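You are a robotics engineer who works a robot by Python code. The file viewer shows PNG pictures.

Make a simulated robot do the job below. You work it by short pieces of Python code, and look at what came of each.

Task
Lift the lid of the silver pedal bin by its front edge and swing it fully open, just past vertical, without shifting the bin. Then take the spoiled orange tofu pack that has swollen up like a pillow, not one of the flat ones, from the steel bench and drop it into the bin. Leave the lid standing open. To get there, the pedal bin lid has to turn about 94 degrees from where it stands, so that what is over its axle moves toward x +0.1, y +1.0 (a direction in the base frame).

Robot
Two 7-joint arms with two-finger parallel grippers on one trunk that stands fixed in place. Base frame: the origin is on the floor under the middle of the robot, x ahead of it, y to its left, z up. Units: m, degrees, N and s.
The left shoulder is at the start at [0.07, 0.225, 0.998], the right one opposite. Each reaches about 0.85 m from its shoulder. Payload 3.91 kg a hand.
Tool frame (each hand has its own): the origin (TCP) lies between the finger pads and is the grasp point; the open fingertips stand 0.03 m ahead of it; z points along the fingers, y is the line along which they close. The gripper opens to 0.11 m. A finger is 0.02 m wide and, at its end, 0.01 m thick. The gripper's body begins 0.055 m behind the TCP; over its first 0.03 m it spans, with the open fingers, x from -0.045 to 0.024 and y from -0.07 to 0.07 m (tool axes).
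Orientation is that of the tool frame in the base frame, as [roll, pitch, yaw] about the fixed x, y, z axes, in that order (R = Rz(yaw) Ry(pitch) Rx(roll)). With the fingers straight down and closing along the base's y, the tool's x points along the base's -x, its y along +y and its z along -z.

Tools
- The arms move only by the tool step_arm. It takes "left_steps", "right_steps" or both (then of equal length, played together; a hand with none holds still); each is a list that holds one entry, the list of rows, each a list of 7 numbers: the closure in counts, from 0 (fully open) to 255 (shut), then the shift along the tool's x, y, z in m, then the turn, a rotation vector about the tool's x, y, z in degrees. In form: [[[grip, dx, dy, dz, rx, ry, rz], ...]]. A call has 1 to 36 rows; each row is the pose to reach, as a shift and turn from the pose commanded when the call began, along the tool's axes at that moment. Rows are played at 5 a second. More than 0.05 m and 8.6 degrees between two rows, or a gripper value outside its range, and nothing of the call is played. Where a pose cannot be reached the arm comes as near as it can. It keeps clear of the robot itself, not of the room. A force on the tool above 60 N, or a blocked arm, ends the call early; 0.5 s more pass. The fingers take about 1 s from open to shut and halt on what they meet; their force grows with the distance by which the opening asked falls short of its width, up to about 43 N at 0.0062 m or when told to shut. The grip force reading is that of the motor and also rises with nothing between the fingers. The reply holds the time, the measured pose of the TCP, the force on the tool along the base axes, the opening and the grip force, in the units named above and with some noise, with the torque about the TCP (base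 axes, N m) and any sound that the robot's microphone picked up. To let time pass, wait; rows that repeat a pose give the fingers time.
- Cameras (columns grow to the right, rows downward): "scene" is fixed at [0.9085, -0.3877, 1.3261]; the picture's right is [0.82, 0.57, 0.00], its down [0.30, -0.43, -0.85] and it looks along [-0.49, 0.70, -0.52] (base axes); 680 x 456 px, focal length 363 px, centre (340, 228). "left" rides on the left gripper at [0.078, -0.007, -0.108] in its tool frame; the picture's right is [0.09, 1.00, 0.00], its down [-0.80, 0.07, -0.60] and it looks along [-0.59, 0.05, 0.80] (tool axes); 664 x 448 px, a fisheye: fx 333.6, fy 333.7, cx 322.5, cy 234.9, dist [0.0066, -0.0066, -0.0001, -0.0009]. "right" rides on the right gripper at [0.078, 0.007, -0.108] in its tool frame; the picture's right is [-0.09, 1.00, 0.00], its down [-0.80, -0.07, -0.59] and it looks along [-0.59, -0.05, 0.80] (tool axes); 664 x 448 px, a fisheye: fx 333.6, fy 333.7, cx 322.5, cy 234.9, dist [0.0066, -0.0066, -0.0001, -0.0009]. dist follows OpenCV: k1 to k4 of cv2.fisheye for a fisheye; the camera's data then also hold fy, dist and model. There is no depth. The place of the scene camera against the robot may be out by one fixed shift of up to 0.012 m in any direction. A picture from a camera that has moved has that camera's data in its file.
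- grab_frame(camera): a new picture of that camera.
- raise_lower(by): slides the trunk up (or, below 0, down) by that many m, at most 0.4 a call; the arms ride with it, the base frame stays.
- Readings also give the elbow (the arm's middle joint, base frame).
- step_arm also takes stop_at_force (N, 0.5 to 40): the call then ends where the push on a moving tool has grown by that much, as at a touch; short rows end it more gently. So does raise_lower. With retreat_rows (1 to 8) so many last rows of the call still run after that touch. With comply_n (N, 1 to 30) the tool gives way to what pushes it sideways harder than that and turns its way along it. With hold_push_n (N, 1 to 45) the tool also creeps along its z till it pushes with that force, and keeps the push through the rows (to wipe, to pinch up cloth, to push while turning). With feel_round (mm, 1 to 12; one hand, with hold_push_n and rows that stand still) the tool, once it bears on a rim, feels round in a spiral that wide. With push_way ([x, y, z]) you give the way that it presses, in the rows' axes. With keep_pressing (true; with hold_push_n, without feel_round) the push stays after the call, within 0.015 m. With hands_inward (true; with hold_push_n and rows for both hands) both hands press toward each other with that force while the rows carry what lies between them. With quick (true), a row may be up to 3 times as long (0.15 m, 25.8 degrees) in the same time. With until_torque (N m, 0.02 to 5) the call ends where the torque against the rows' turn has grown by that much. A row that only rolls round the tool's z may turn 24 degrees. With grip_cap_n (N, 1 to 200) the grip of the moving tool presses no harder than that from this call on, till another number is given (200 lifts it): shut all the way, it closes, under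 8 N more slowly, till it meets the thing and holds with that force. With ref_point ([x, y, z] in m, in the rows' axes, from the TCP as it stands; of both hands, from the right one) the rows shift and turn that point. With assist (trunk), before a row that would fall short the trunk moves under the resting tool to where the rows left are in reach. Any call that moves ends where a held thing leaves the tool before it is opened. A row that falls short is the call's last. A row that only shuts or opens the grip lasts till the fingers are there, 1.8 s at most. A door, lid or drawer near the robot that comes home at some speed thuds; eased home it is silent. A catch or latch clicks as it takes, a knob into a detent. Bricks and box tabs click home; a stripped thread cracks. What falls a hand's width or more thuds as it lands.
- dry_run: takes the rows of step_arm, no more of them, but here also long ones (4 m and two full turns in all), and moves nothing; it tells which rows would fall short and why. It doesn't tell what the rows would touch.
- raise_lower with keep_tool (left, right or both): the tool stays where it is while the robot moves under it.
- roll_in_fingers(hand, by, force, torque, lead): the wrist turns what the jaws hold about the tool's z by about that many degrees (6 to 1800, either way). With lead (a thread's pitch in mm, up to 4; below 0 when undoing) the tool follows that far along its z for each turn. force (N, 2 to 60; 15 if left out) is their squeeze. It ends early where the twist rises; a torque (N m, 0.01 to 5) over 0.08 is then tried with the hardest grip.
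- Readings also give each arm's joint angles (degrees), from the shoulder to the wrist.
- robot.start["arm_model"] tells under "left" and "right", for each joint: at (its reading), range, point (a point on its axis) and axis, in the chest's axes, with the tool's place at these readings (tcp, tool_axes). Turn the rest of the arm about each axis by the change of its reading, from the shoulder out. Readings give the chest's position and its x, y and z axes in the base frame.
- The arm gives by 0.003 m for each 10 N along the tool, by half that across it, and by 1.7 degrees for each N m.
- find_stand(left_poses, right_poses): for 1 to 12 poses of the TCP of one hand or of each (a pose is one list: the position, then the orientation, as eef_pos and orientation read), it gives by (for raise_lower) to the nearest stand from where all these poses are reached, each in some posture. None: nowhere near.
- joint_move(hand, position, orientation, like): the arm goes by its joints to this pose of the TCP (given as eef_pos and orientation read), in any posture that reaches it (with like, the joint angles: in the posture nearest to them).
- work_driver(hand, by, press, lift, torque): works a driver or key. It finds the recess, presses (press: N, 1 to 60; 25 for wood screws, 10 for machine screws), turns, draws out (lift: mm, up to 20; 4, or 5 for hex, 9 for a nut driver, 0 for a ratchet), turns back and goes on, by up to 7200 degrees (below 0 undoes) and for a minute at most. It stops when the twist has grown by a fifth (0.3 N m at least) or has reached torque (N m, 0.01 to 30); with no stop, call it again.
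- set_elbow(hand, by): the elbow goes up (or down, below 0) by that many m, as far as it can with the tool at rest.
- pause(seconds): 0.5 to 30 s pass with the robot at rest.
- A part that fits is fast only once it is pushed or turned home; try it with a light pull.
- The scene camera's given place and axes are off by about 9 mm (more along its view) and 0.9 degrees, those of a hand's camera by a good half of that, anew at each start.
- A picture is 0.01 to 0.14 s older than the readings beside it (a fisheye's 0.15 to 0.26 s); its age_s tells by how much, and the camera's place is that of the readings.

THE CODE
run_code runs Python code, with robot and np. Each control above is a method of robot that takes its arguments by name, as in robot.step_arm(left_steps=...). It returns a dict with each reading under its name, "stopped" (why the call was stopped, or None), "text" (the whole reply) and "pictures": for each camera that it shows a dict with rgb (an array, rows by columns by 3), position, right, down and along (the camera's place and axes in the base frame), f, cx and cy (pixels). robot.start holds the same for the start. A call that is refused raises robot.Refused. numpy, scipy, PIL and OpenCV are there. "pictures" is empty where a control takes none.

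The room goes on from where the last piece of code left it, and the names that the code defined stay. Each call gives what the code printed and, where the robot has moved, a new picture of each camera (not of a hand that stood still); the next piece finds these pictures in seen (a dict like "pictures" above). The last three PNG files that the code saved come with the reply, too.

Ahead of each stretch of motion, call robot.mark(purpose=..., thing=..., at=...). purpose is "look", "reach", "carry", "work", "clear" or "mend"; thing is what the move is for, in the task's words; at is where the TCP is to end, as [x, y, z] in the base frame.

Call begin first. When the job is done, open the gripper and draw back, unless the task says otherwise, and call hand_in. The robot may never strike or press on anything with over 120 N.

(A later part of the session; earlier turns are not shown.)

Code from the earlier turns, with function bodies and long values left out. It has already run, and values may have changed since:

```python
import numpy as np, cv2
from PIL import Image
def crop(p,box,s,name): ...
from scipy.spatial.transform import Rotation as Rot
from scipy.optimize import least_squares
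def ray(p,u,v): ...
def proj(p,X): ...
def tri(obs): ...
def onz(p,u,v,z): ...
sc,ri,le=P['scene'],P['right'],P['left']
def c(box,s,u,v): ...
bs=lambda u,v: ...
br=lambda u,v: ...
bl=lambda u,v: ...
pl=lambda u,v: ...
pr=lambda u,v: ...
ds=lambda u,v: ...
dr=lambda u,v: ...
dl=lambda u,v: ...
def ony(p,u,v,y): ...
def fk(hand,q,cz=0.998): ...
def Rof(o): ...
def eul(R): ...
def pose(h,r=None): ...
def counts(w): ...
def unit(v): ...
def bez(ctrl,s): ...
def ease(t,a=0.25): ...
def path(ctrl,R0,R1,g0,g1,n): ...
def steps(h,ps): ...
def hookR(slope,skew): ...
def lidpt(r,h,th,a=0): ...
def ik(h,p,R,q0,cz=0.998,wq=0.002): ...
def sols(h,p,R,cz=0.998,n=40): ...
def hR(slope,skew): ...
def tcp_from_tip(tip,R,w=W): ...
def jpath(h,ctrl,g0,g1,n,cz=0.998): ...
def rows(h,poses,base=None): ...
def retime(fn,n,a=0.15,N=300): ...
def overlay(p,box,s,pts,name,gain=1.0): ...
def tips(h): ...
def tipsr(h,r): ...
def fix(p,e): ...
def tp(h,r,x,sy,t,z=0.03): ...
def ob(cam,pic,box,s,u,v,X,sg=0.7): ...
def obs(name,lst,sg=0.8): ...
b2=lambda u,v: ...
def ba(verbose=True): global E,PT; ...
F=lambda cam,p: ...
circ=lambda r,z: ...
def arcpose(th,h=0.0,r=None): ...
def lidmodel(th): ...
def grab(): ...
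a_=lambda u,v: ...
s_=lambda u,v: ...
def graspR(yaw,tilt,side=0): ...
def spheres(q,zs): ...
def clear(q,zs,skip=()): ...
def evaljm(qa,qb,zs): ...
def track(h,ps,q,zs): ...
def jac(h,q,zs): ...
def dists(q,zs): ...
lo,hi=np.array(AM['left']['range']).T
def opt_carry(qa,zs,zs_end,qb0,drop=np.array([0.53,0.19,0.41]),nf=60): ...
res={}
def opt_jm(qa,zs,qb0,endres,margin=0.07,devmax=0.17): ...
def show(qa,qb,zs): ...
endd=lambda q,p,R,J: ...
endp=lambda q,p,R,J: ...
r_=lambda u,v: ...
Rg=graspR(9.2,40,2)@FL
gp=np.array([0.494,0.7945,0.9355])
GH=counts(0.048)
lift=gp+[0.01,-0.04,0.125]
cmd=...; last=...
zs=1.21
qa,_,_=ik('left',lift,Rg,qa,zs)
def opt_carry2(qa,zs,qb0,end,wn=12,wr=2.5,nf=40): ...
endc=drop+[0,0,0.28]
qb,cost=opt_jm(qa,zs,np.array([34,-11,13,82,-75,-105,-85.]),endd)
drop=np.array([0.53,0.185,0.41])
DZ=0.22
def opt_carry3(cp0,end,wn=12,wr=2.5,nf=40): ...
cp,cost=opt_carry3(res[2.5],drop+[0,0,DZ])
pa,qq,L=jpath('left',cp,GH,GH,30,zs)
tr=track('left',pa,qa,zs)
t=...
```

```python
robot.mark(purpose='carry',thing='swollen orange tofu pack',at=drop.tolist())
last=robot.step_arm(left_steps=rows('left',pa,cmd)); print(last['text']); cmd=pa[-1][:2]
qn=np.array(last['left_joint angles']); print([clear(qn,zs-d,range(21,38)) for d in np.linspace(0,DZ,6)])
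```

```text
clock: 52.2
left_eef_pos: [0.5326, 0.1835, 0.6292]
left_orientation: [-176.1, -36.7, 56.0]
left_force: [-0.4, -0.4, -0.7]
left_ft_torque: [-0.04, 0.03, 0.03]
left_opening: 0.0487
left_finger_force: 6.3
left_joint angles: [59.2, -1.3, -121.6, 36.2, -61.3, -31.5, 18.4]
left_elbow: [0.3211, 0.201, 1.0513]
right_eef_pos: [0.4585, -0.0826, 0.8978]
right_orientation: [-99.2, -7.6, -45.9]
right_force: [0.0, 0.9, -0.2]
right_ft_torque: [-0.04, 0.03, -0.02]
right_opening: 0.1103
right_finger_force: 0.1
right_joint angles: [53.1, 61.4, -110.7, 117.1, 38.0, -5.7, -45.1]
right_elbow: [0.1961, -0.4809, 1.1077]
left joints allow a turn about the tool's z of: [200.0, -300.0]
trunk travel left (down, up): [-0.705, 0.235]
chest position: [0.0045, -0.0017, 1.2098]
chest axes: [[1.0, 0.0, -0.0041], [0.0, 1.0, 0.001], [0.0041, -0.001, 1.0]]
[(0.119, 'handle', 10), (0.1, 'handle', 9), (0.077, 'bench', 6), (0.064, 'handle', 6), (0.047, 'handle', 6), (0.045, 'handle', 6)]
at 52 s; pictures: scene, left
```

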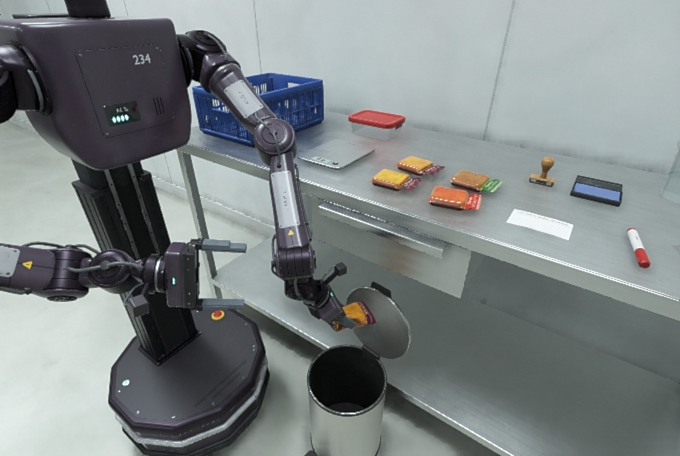

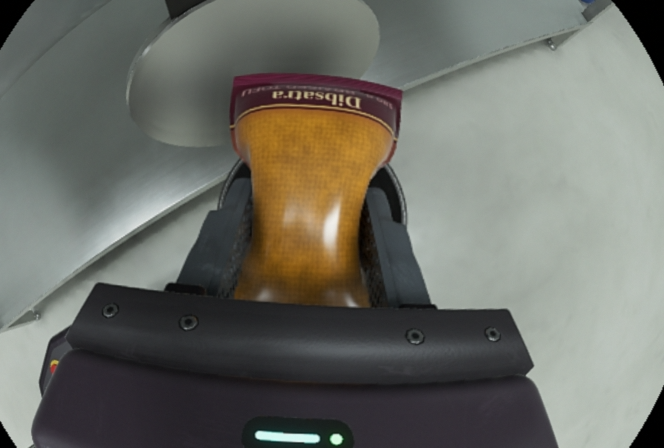

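```python
robot.mark(purpose='carry',thing='swollen orange tofu pack',at=[0.532,0.184,0.40])
last=robot.raise_lower(by=-0.23); print(last['text'])
```

```text
clock: 55.5
left_eef_pos: [0.5333, 0.1835, 0.401]
left_orientation: [-176.1, -36.7, 56.0]
left_force: [0.2, 0.5, -1.9]
left_ft_torque: [0.0, 0.0, 0.01]
left_opening: 0.0487
left_finger_force: 5.6
left_joint angles: [59.6, -1.5, -122.9, 36.2, -61.4, -30.4, 19.2]
left_elbow: [0.3233, 0.2021, 0.8183]
right_eef_pos: [0.4582, -0.0819, 0.668]
right_orientation: [-99.2, -7.6, -45.9]
right_force: [0.2, -0.4, -0.1]
right_ft_torque: [-0.01, -0.03, -0.02]
right_opening: 0.1103
right_finger_force: 0.1
right_joint angles: [53.3, 61.5, -110.9, 117.2, 38.0, -5.7, -45.0]
right_elbow: [0.1926, -0.4814, 0.8783]
trunk travel left (down, up): [-0.475, 0.465]
chest position: [0.0026, -0.0017, 0.9801]
chest axes: [[1.0, 0.0, -0.004], [0.0, 1.0, 0.001], [0.004, -0.001, 1.0]]
at 56 s; pictures: scene, right, left
```

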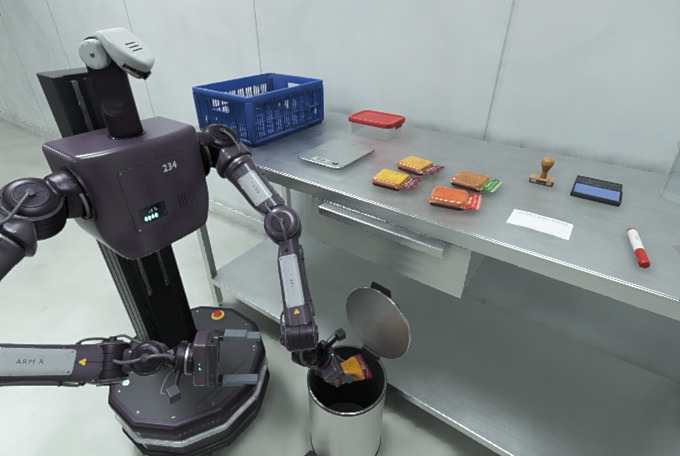

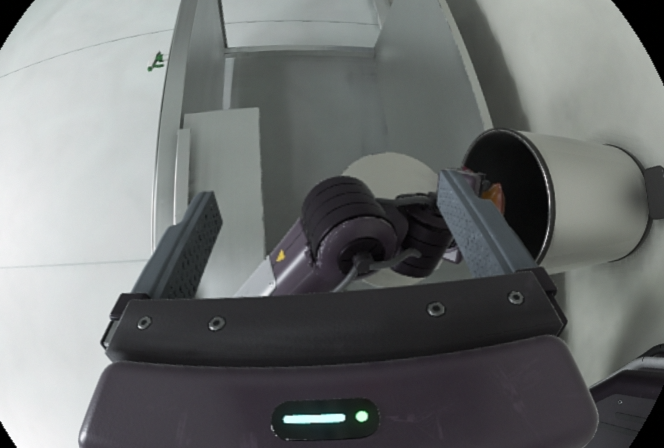

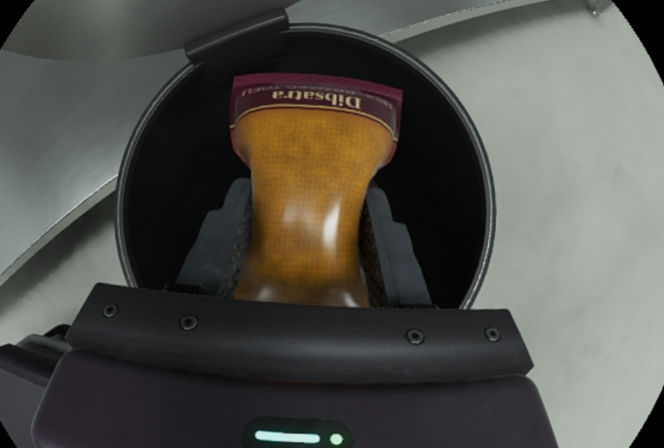

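```python
robot.mark(purpose='clear',thing='swollen orange tofu pack',at=[0.533,0.184,0.63])
last=robot.step_arm(left_steps=[[[0,0,0,0,0,0,0]]]); print(last['text'])
```

```text
clock: 56.9
left_eef_pos: [0.5322, 0.1825, 0.3991]
left_orientation: [-175.8, -36.6, 55.8]
left_force: [0.9, 0.3, -0.2]
left_mean force: [0.03, -0.03, -0.77]
left_ft_torque: [-0.01, 0.0, -0.01]
left_opening: 0.1099
left_finger_force: 0.0
left_joint angles: [59.3, -2.0, -122.8, 35.2, -61.4, -30.1, 18.6]
left_elbow: [0.3228, 0.1979, 0.816]
right_eef_pos: [0.4583, -0.0819, 0.6677]
right_orientation: [-99.2, -7.6, -45.9]
right_force: [0.5, 0.6, -0.2]
right_mean force: [0.11, -0.19, -0.03]
right_ft_torque: [0.02, -0.01, 0.04]
right_opening: 0.1103
right_finger_force: 0.0
right_joint angles: [53.3, 61.5, -110.9, 117.1, 38.0, -5.6, -44.9]
right_elbow: [0.1926, -0.4814, 0.8783]
left joints allow a turn about the tool's z of: [200.0, -300.0]
trunk travel left (down, up): [-0.475, 0.465]
chest position: [0.0025, -0.0018, 0.9801]
chest axes: [[1.0, 0.0, -0.0038], [0.0, 1.0, 0.0011], [0.0038, -0.0011, 1.0]]
at 57 s; pictures: scene, left
```

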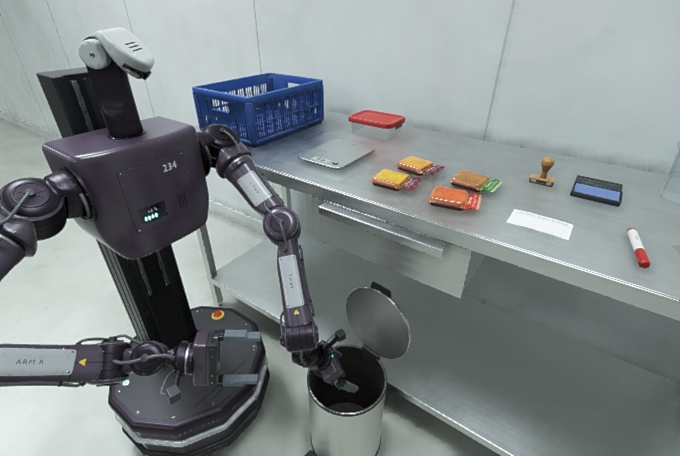

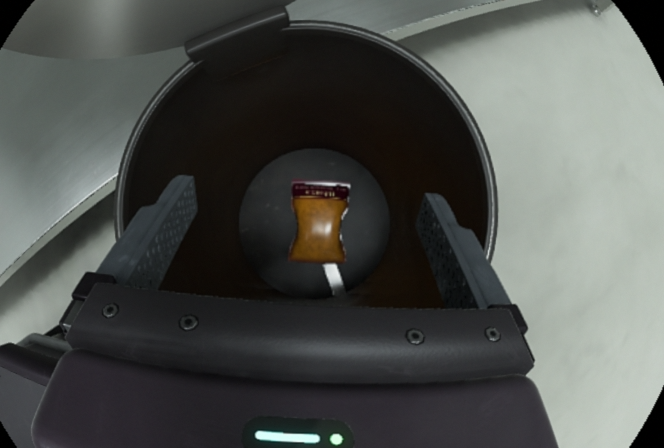

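```python
crop(seen['left'],(230,140,400,305),5,'c.png')
last=robot.raise_lower(by=0.23); print(last['text'])
G8=grab()
overlay(F('scene',G8['scene']),(290,270,430,456),5,lidmodel(94)+circ(0.124,0.344),'a.png',1.3)
Image.fromarray(np.r_[sc['rgb'],((sc['rgb'].astype(int)+G8['scene']['rgb'])//2).astype('uint8')][456:]).resize((1360,912),Image.BICUBIC).save('b.png')
```

```text
clock: 60.5
left_eef_pos: [0.5328, 0.1834, 0.6286]
left_orientation: [-175.7, -36.6, 55.8]
left_force: [0.6, -0.1, 0.4]
left_ft_torque: [-0.02, 0.0, 0.01]
left_opening: 0.1099
left_finger_force: 0.0
left_joint angles: [59.2, -1.6, -121.9, 35.5, -61.4, -30.8, 18.2]
left_elbow: [0.3215, 0.1965, 1.0478]
right_eef_pos: [0.459, -0.0821, 0.8978]
right_orientation: [-99.2, -7.6, -45.9]
right_force: [0.6, 0.2, -0.2]
right_ft_torque: [0.01, 0.01, 0.02]
right_opening: 0.1103
right_finger_force: 0.1
right_joint angles: [52.9, 61.5, -110.5, 117.1, 37.9, -5.6, -45.1]
right_elbow: [0.1928, -0.4794, 1.1083]
trunk travel left (down, up): [-0.705, 0.235]
chest position: [0.0058, -0.0014, 1.2097]
chest axes: [[1.0, 0.0, -0.0041], [0.0, 1.0, 0.001], [0.0041, -0.001, 1.0]]
at 61 s; pictures: scene, right, left, c.png, a.png, b.png
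```

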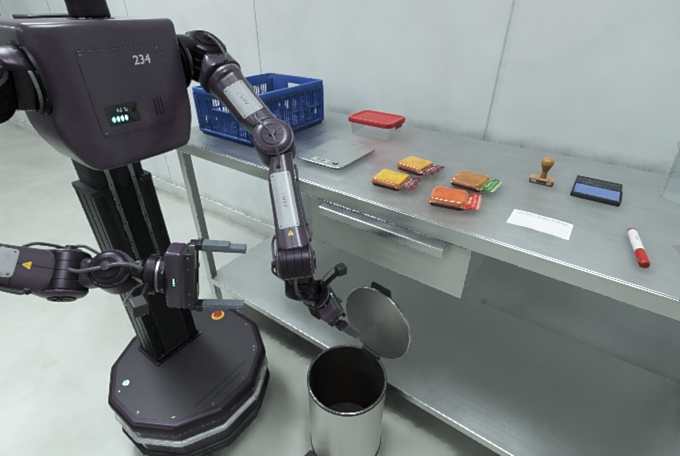

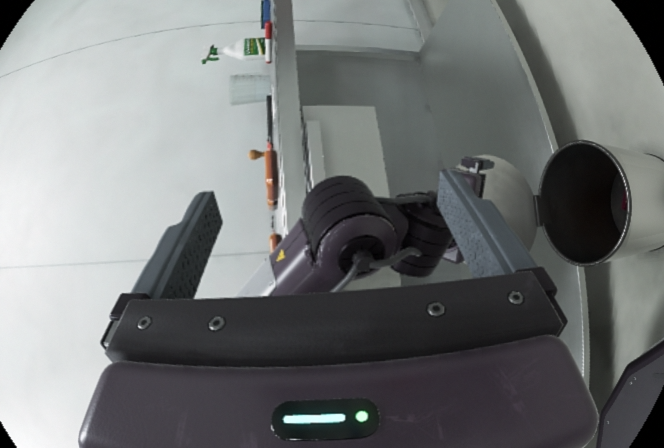

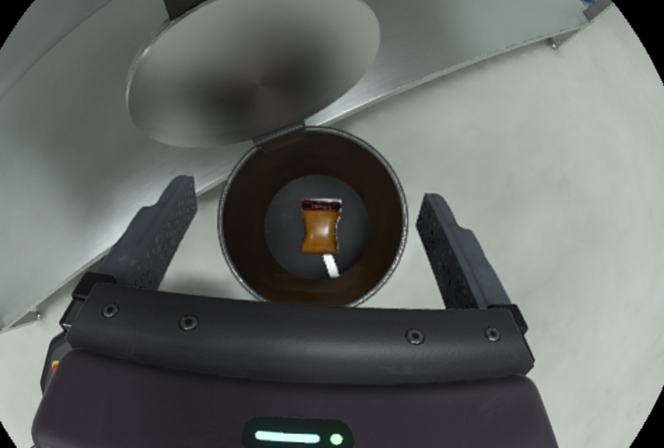

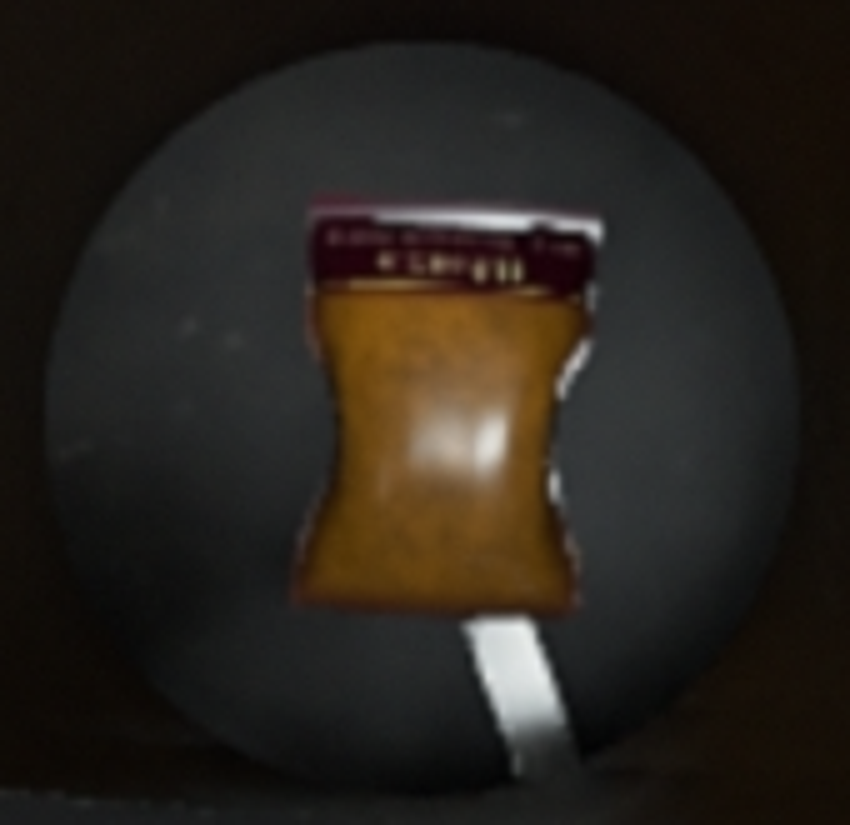

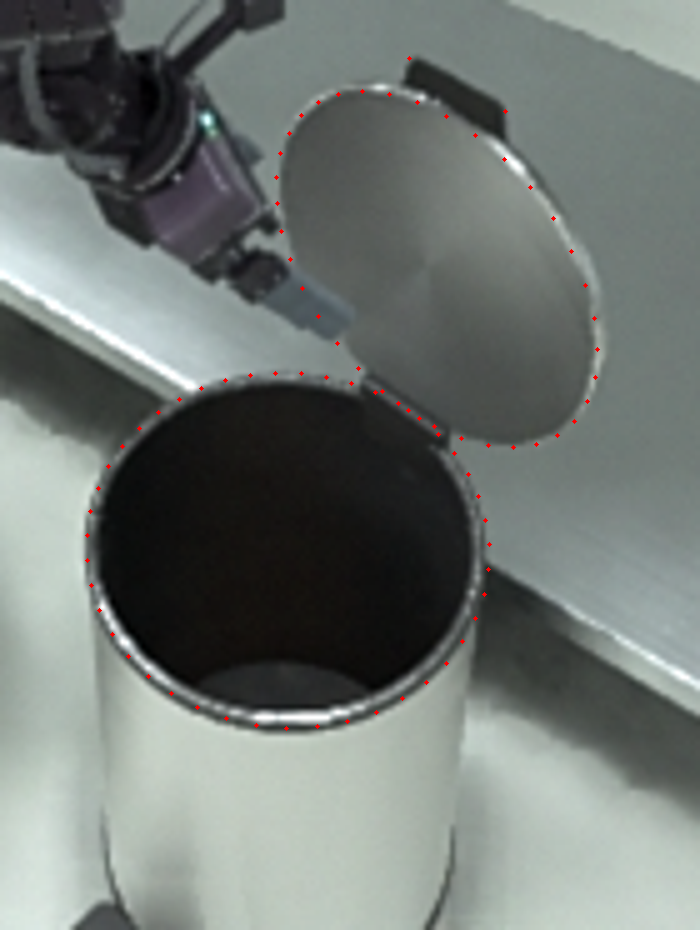

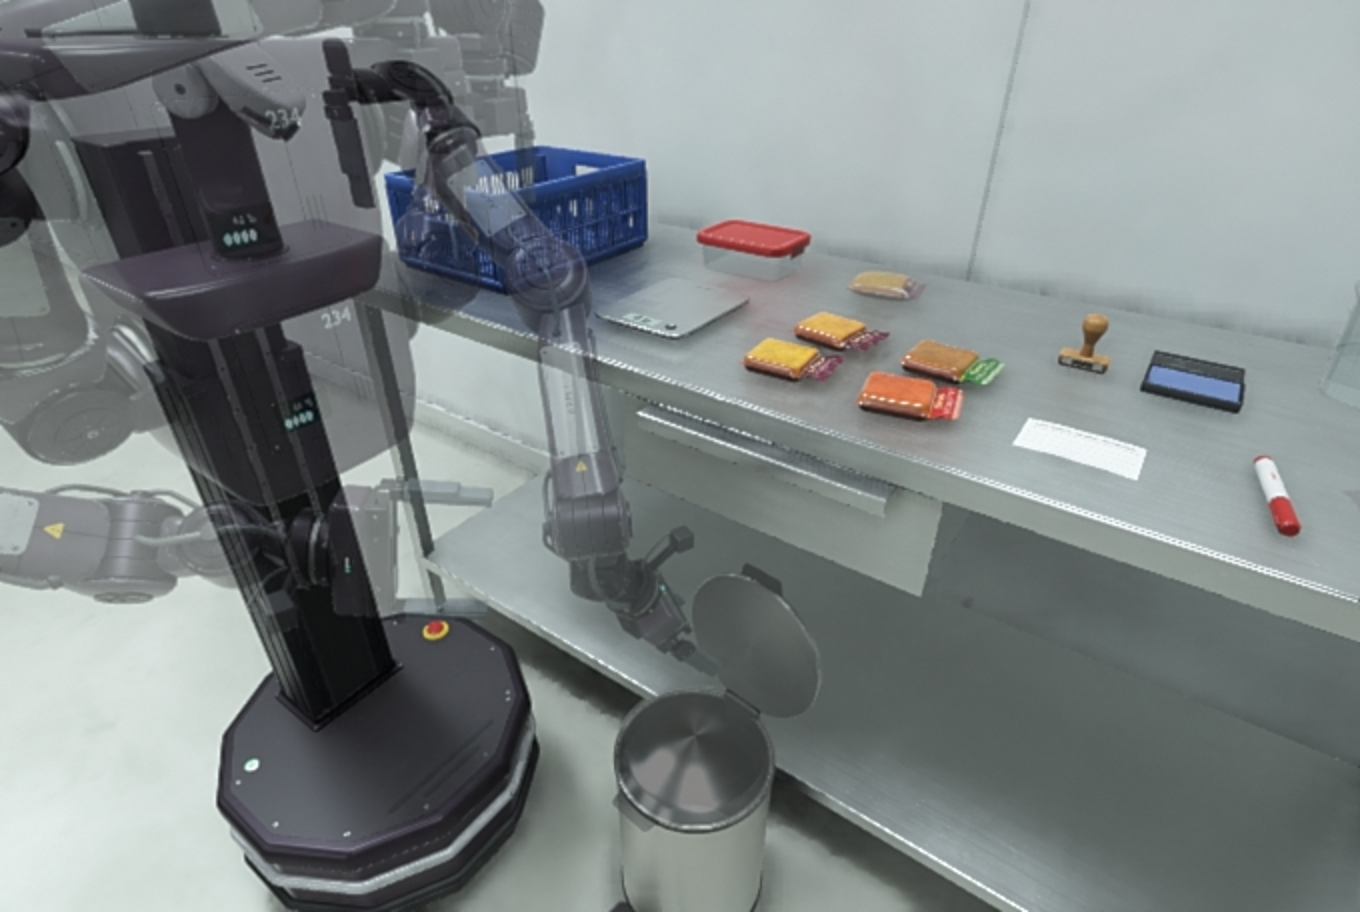

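Request:
hand_in()

```text
Handed in.
```

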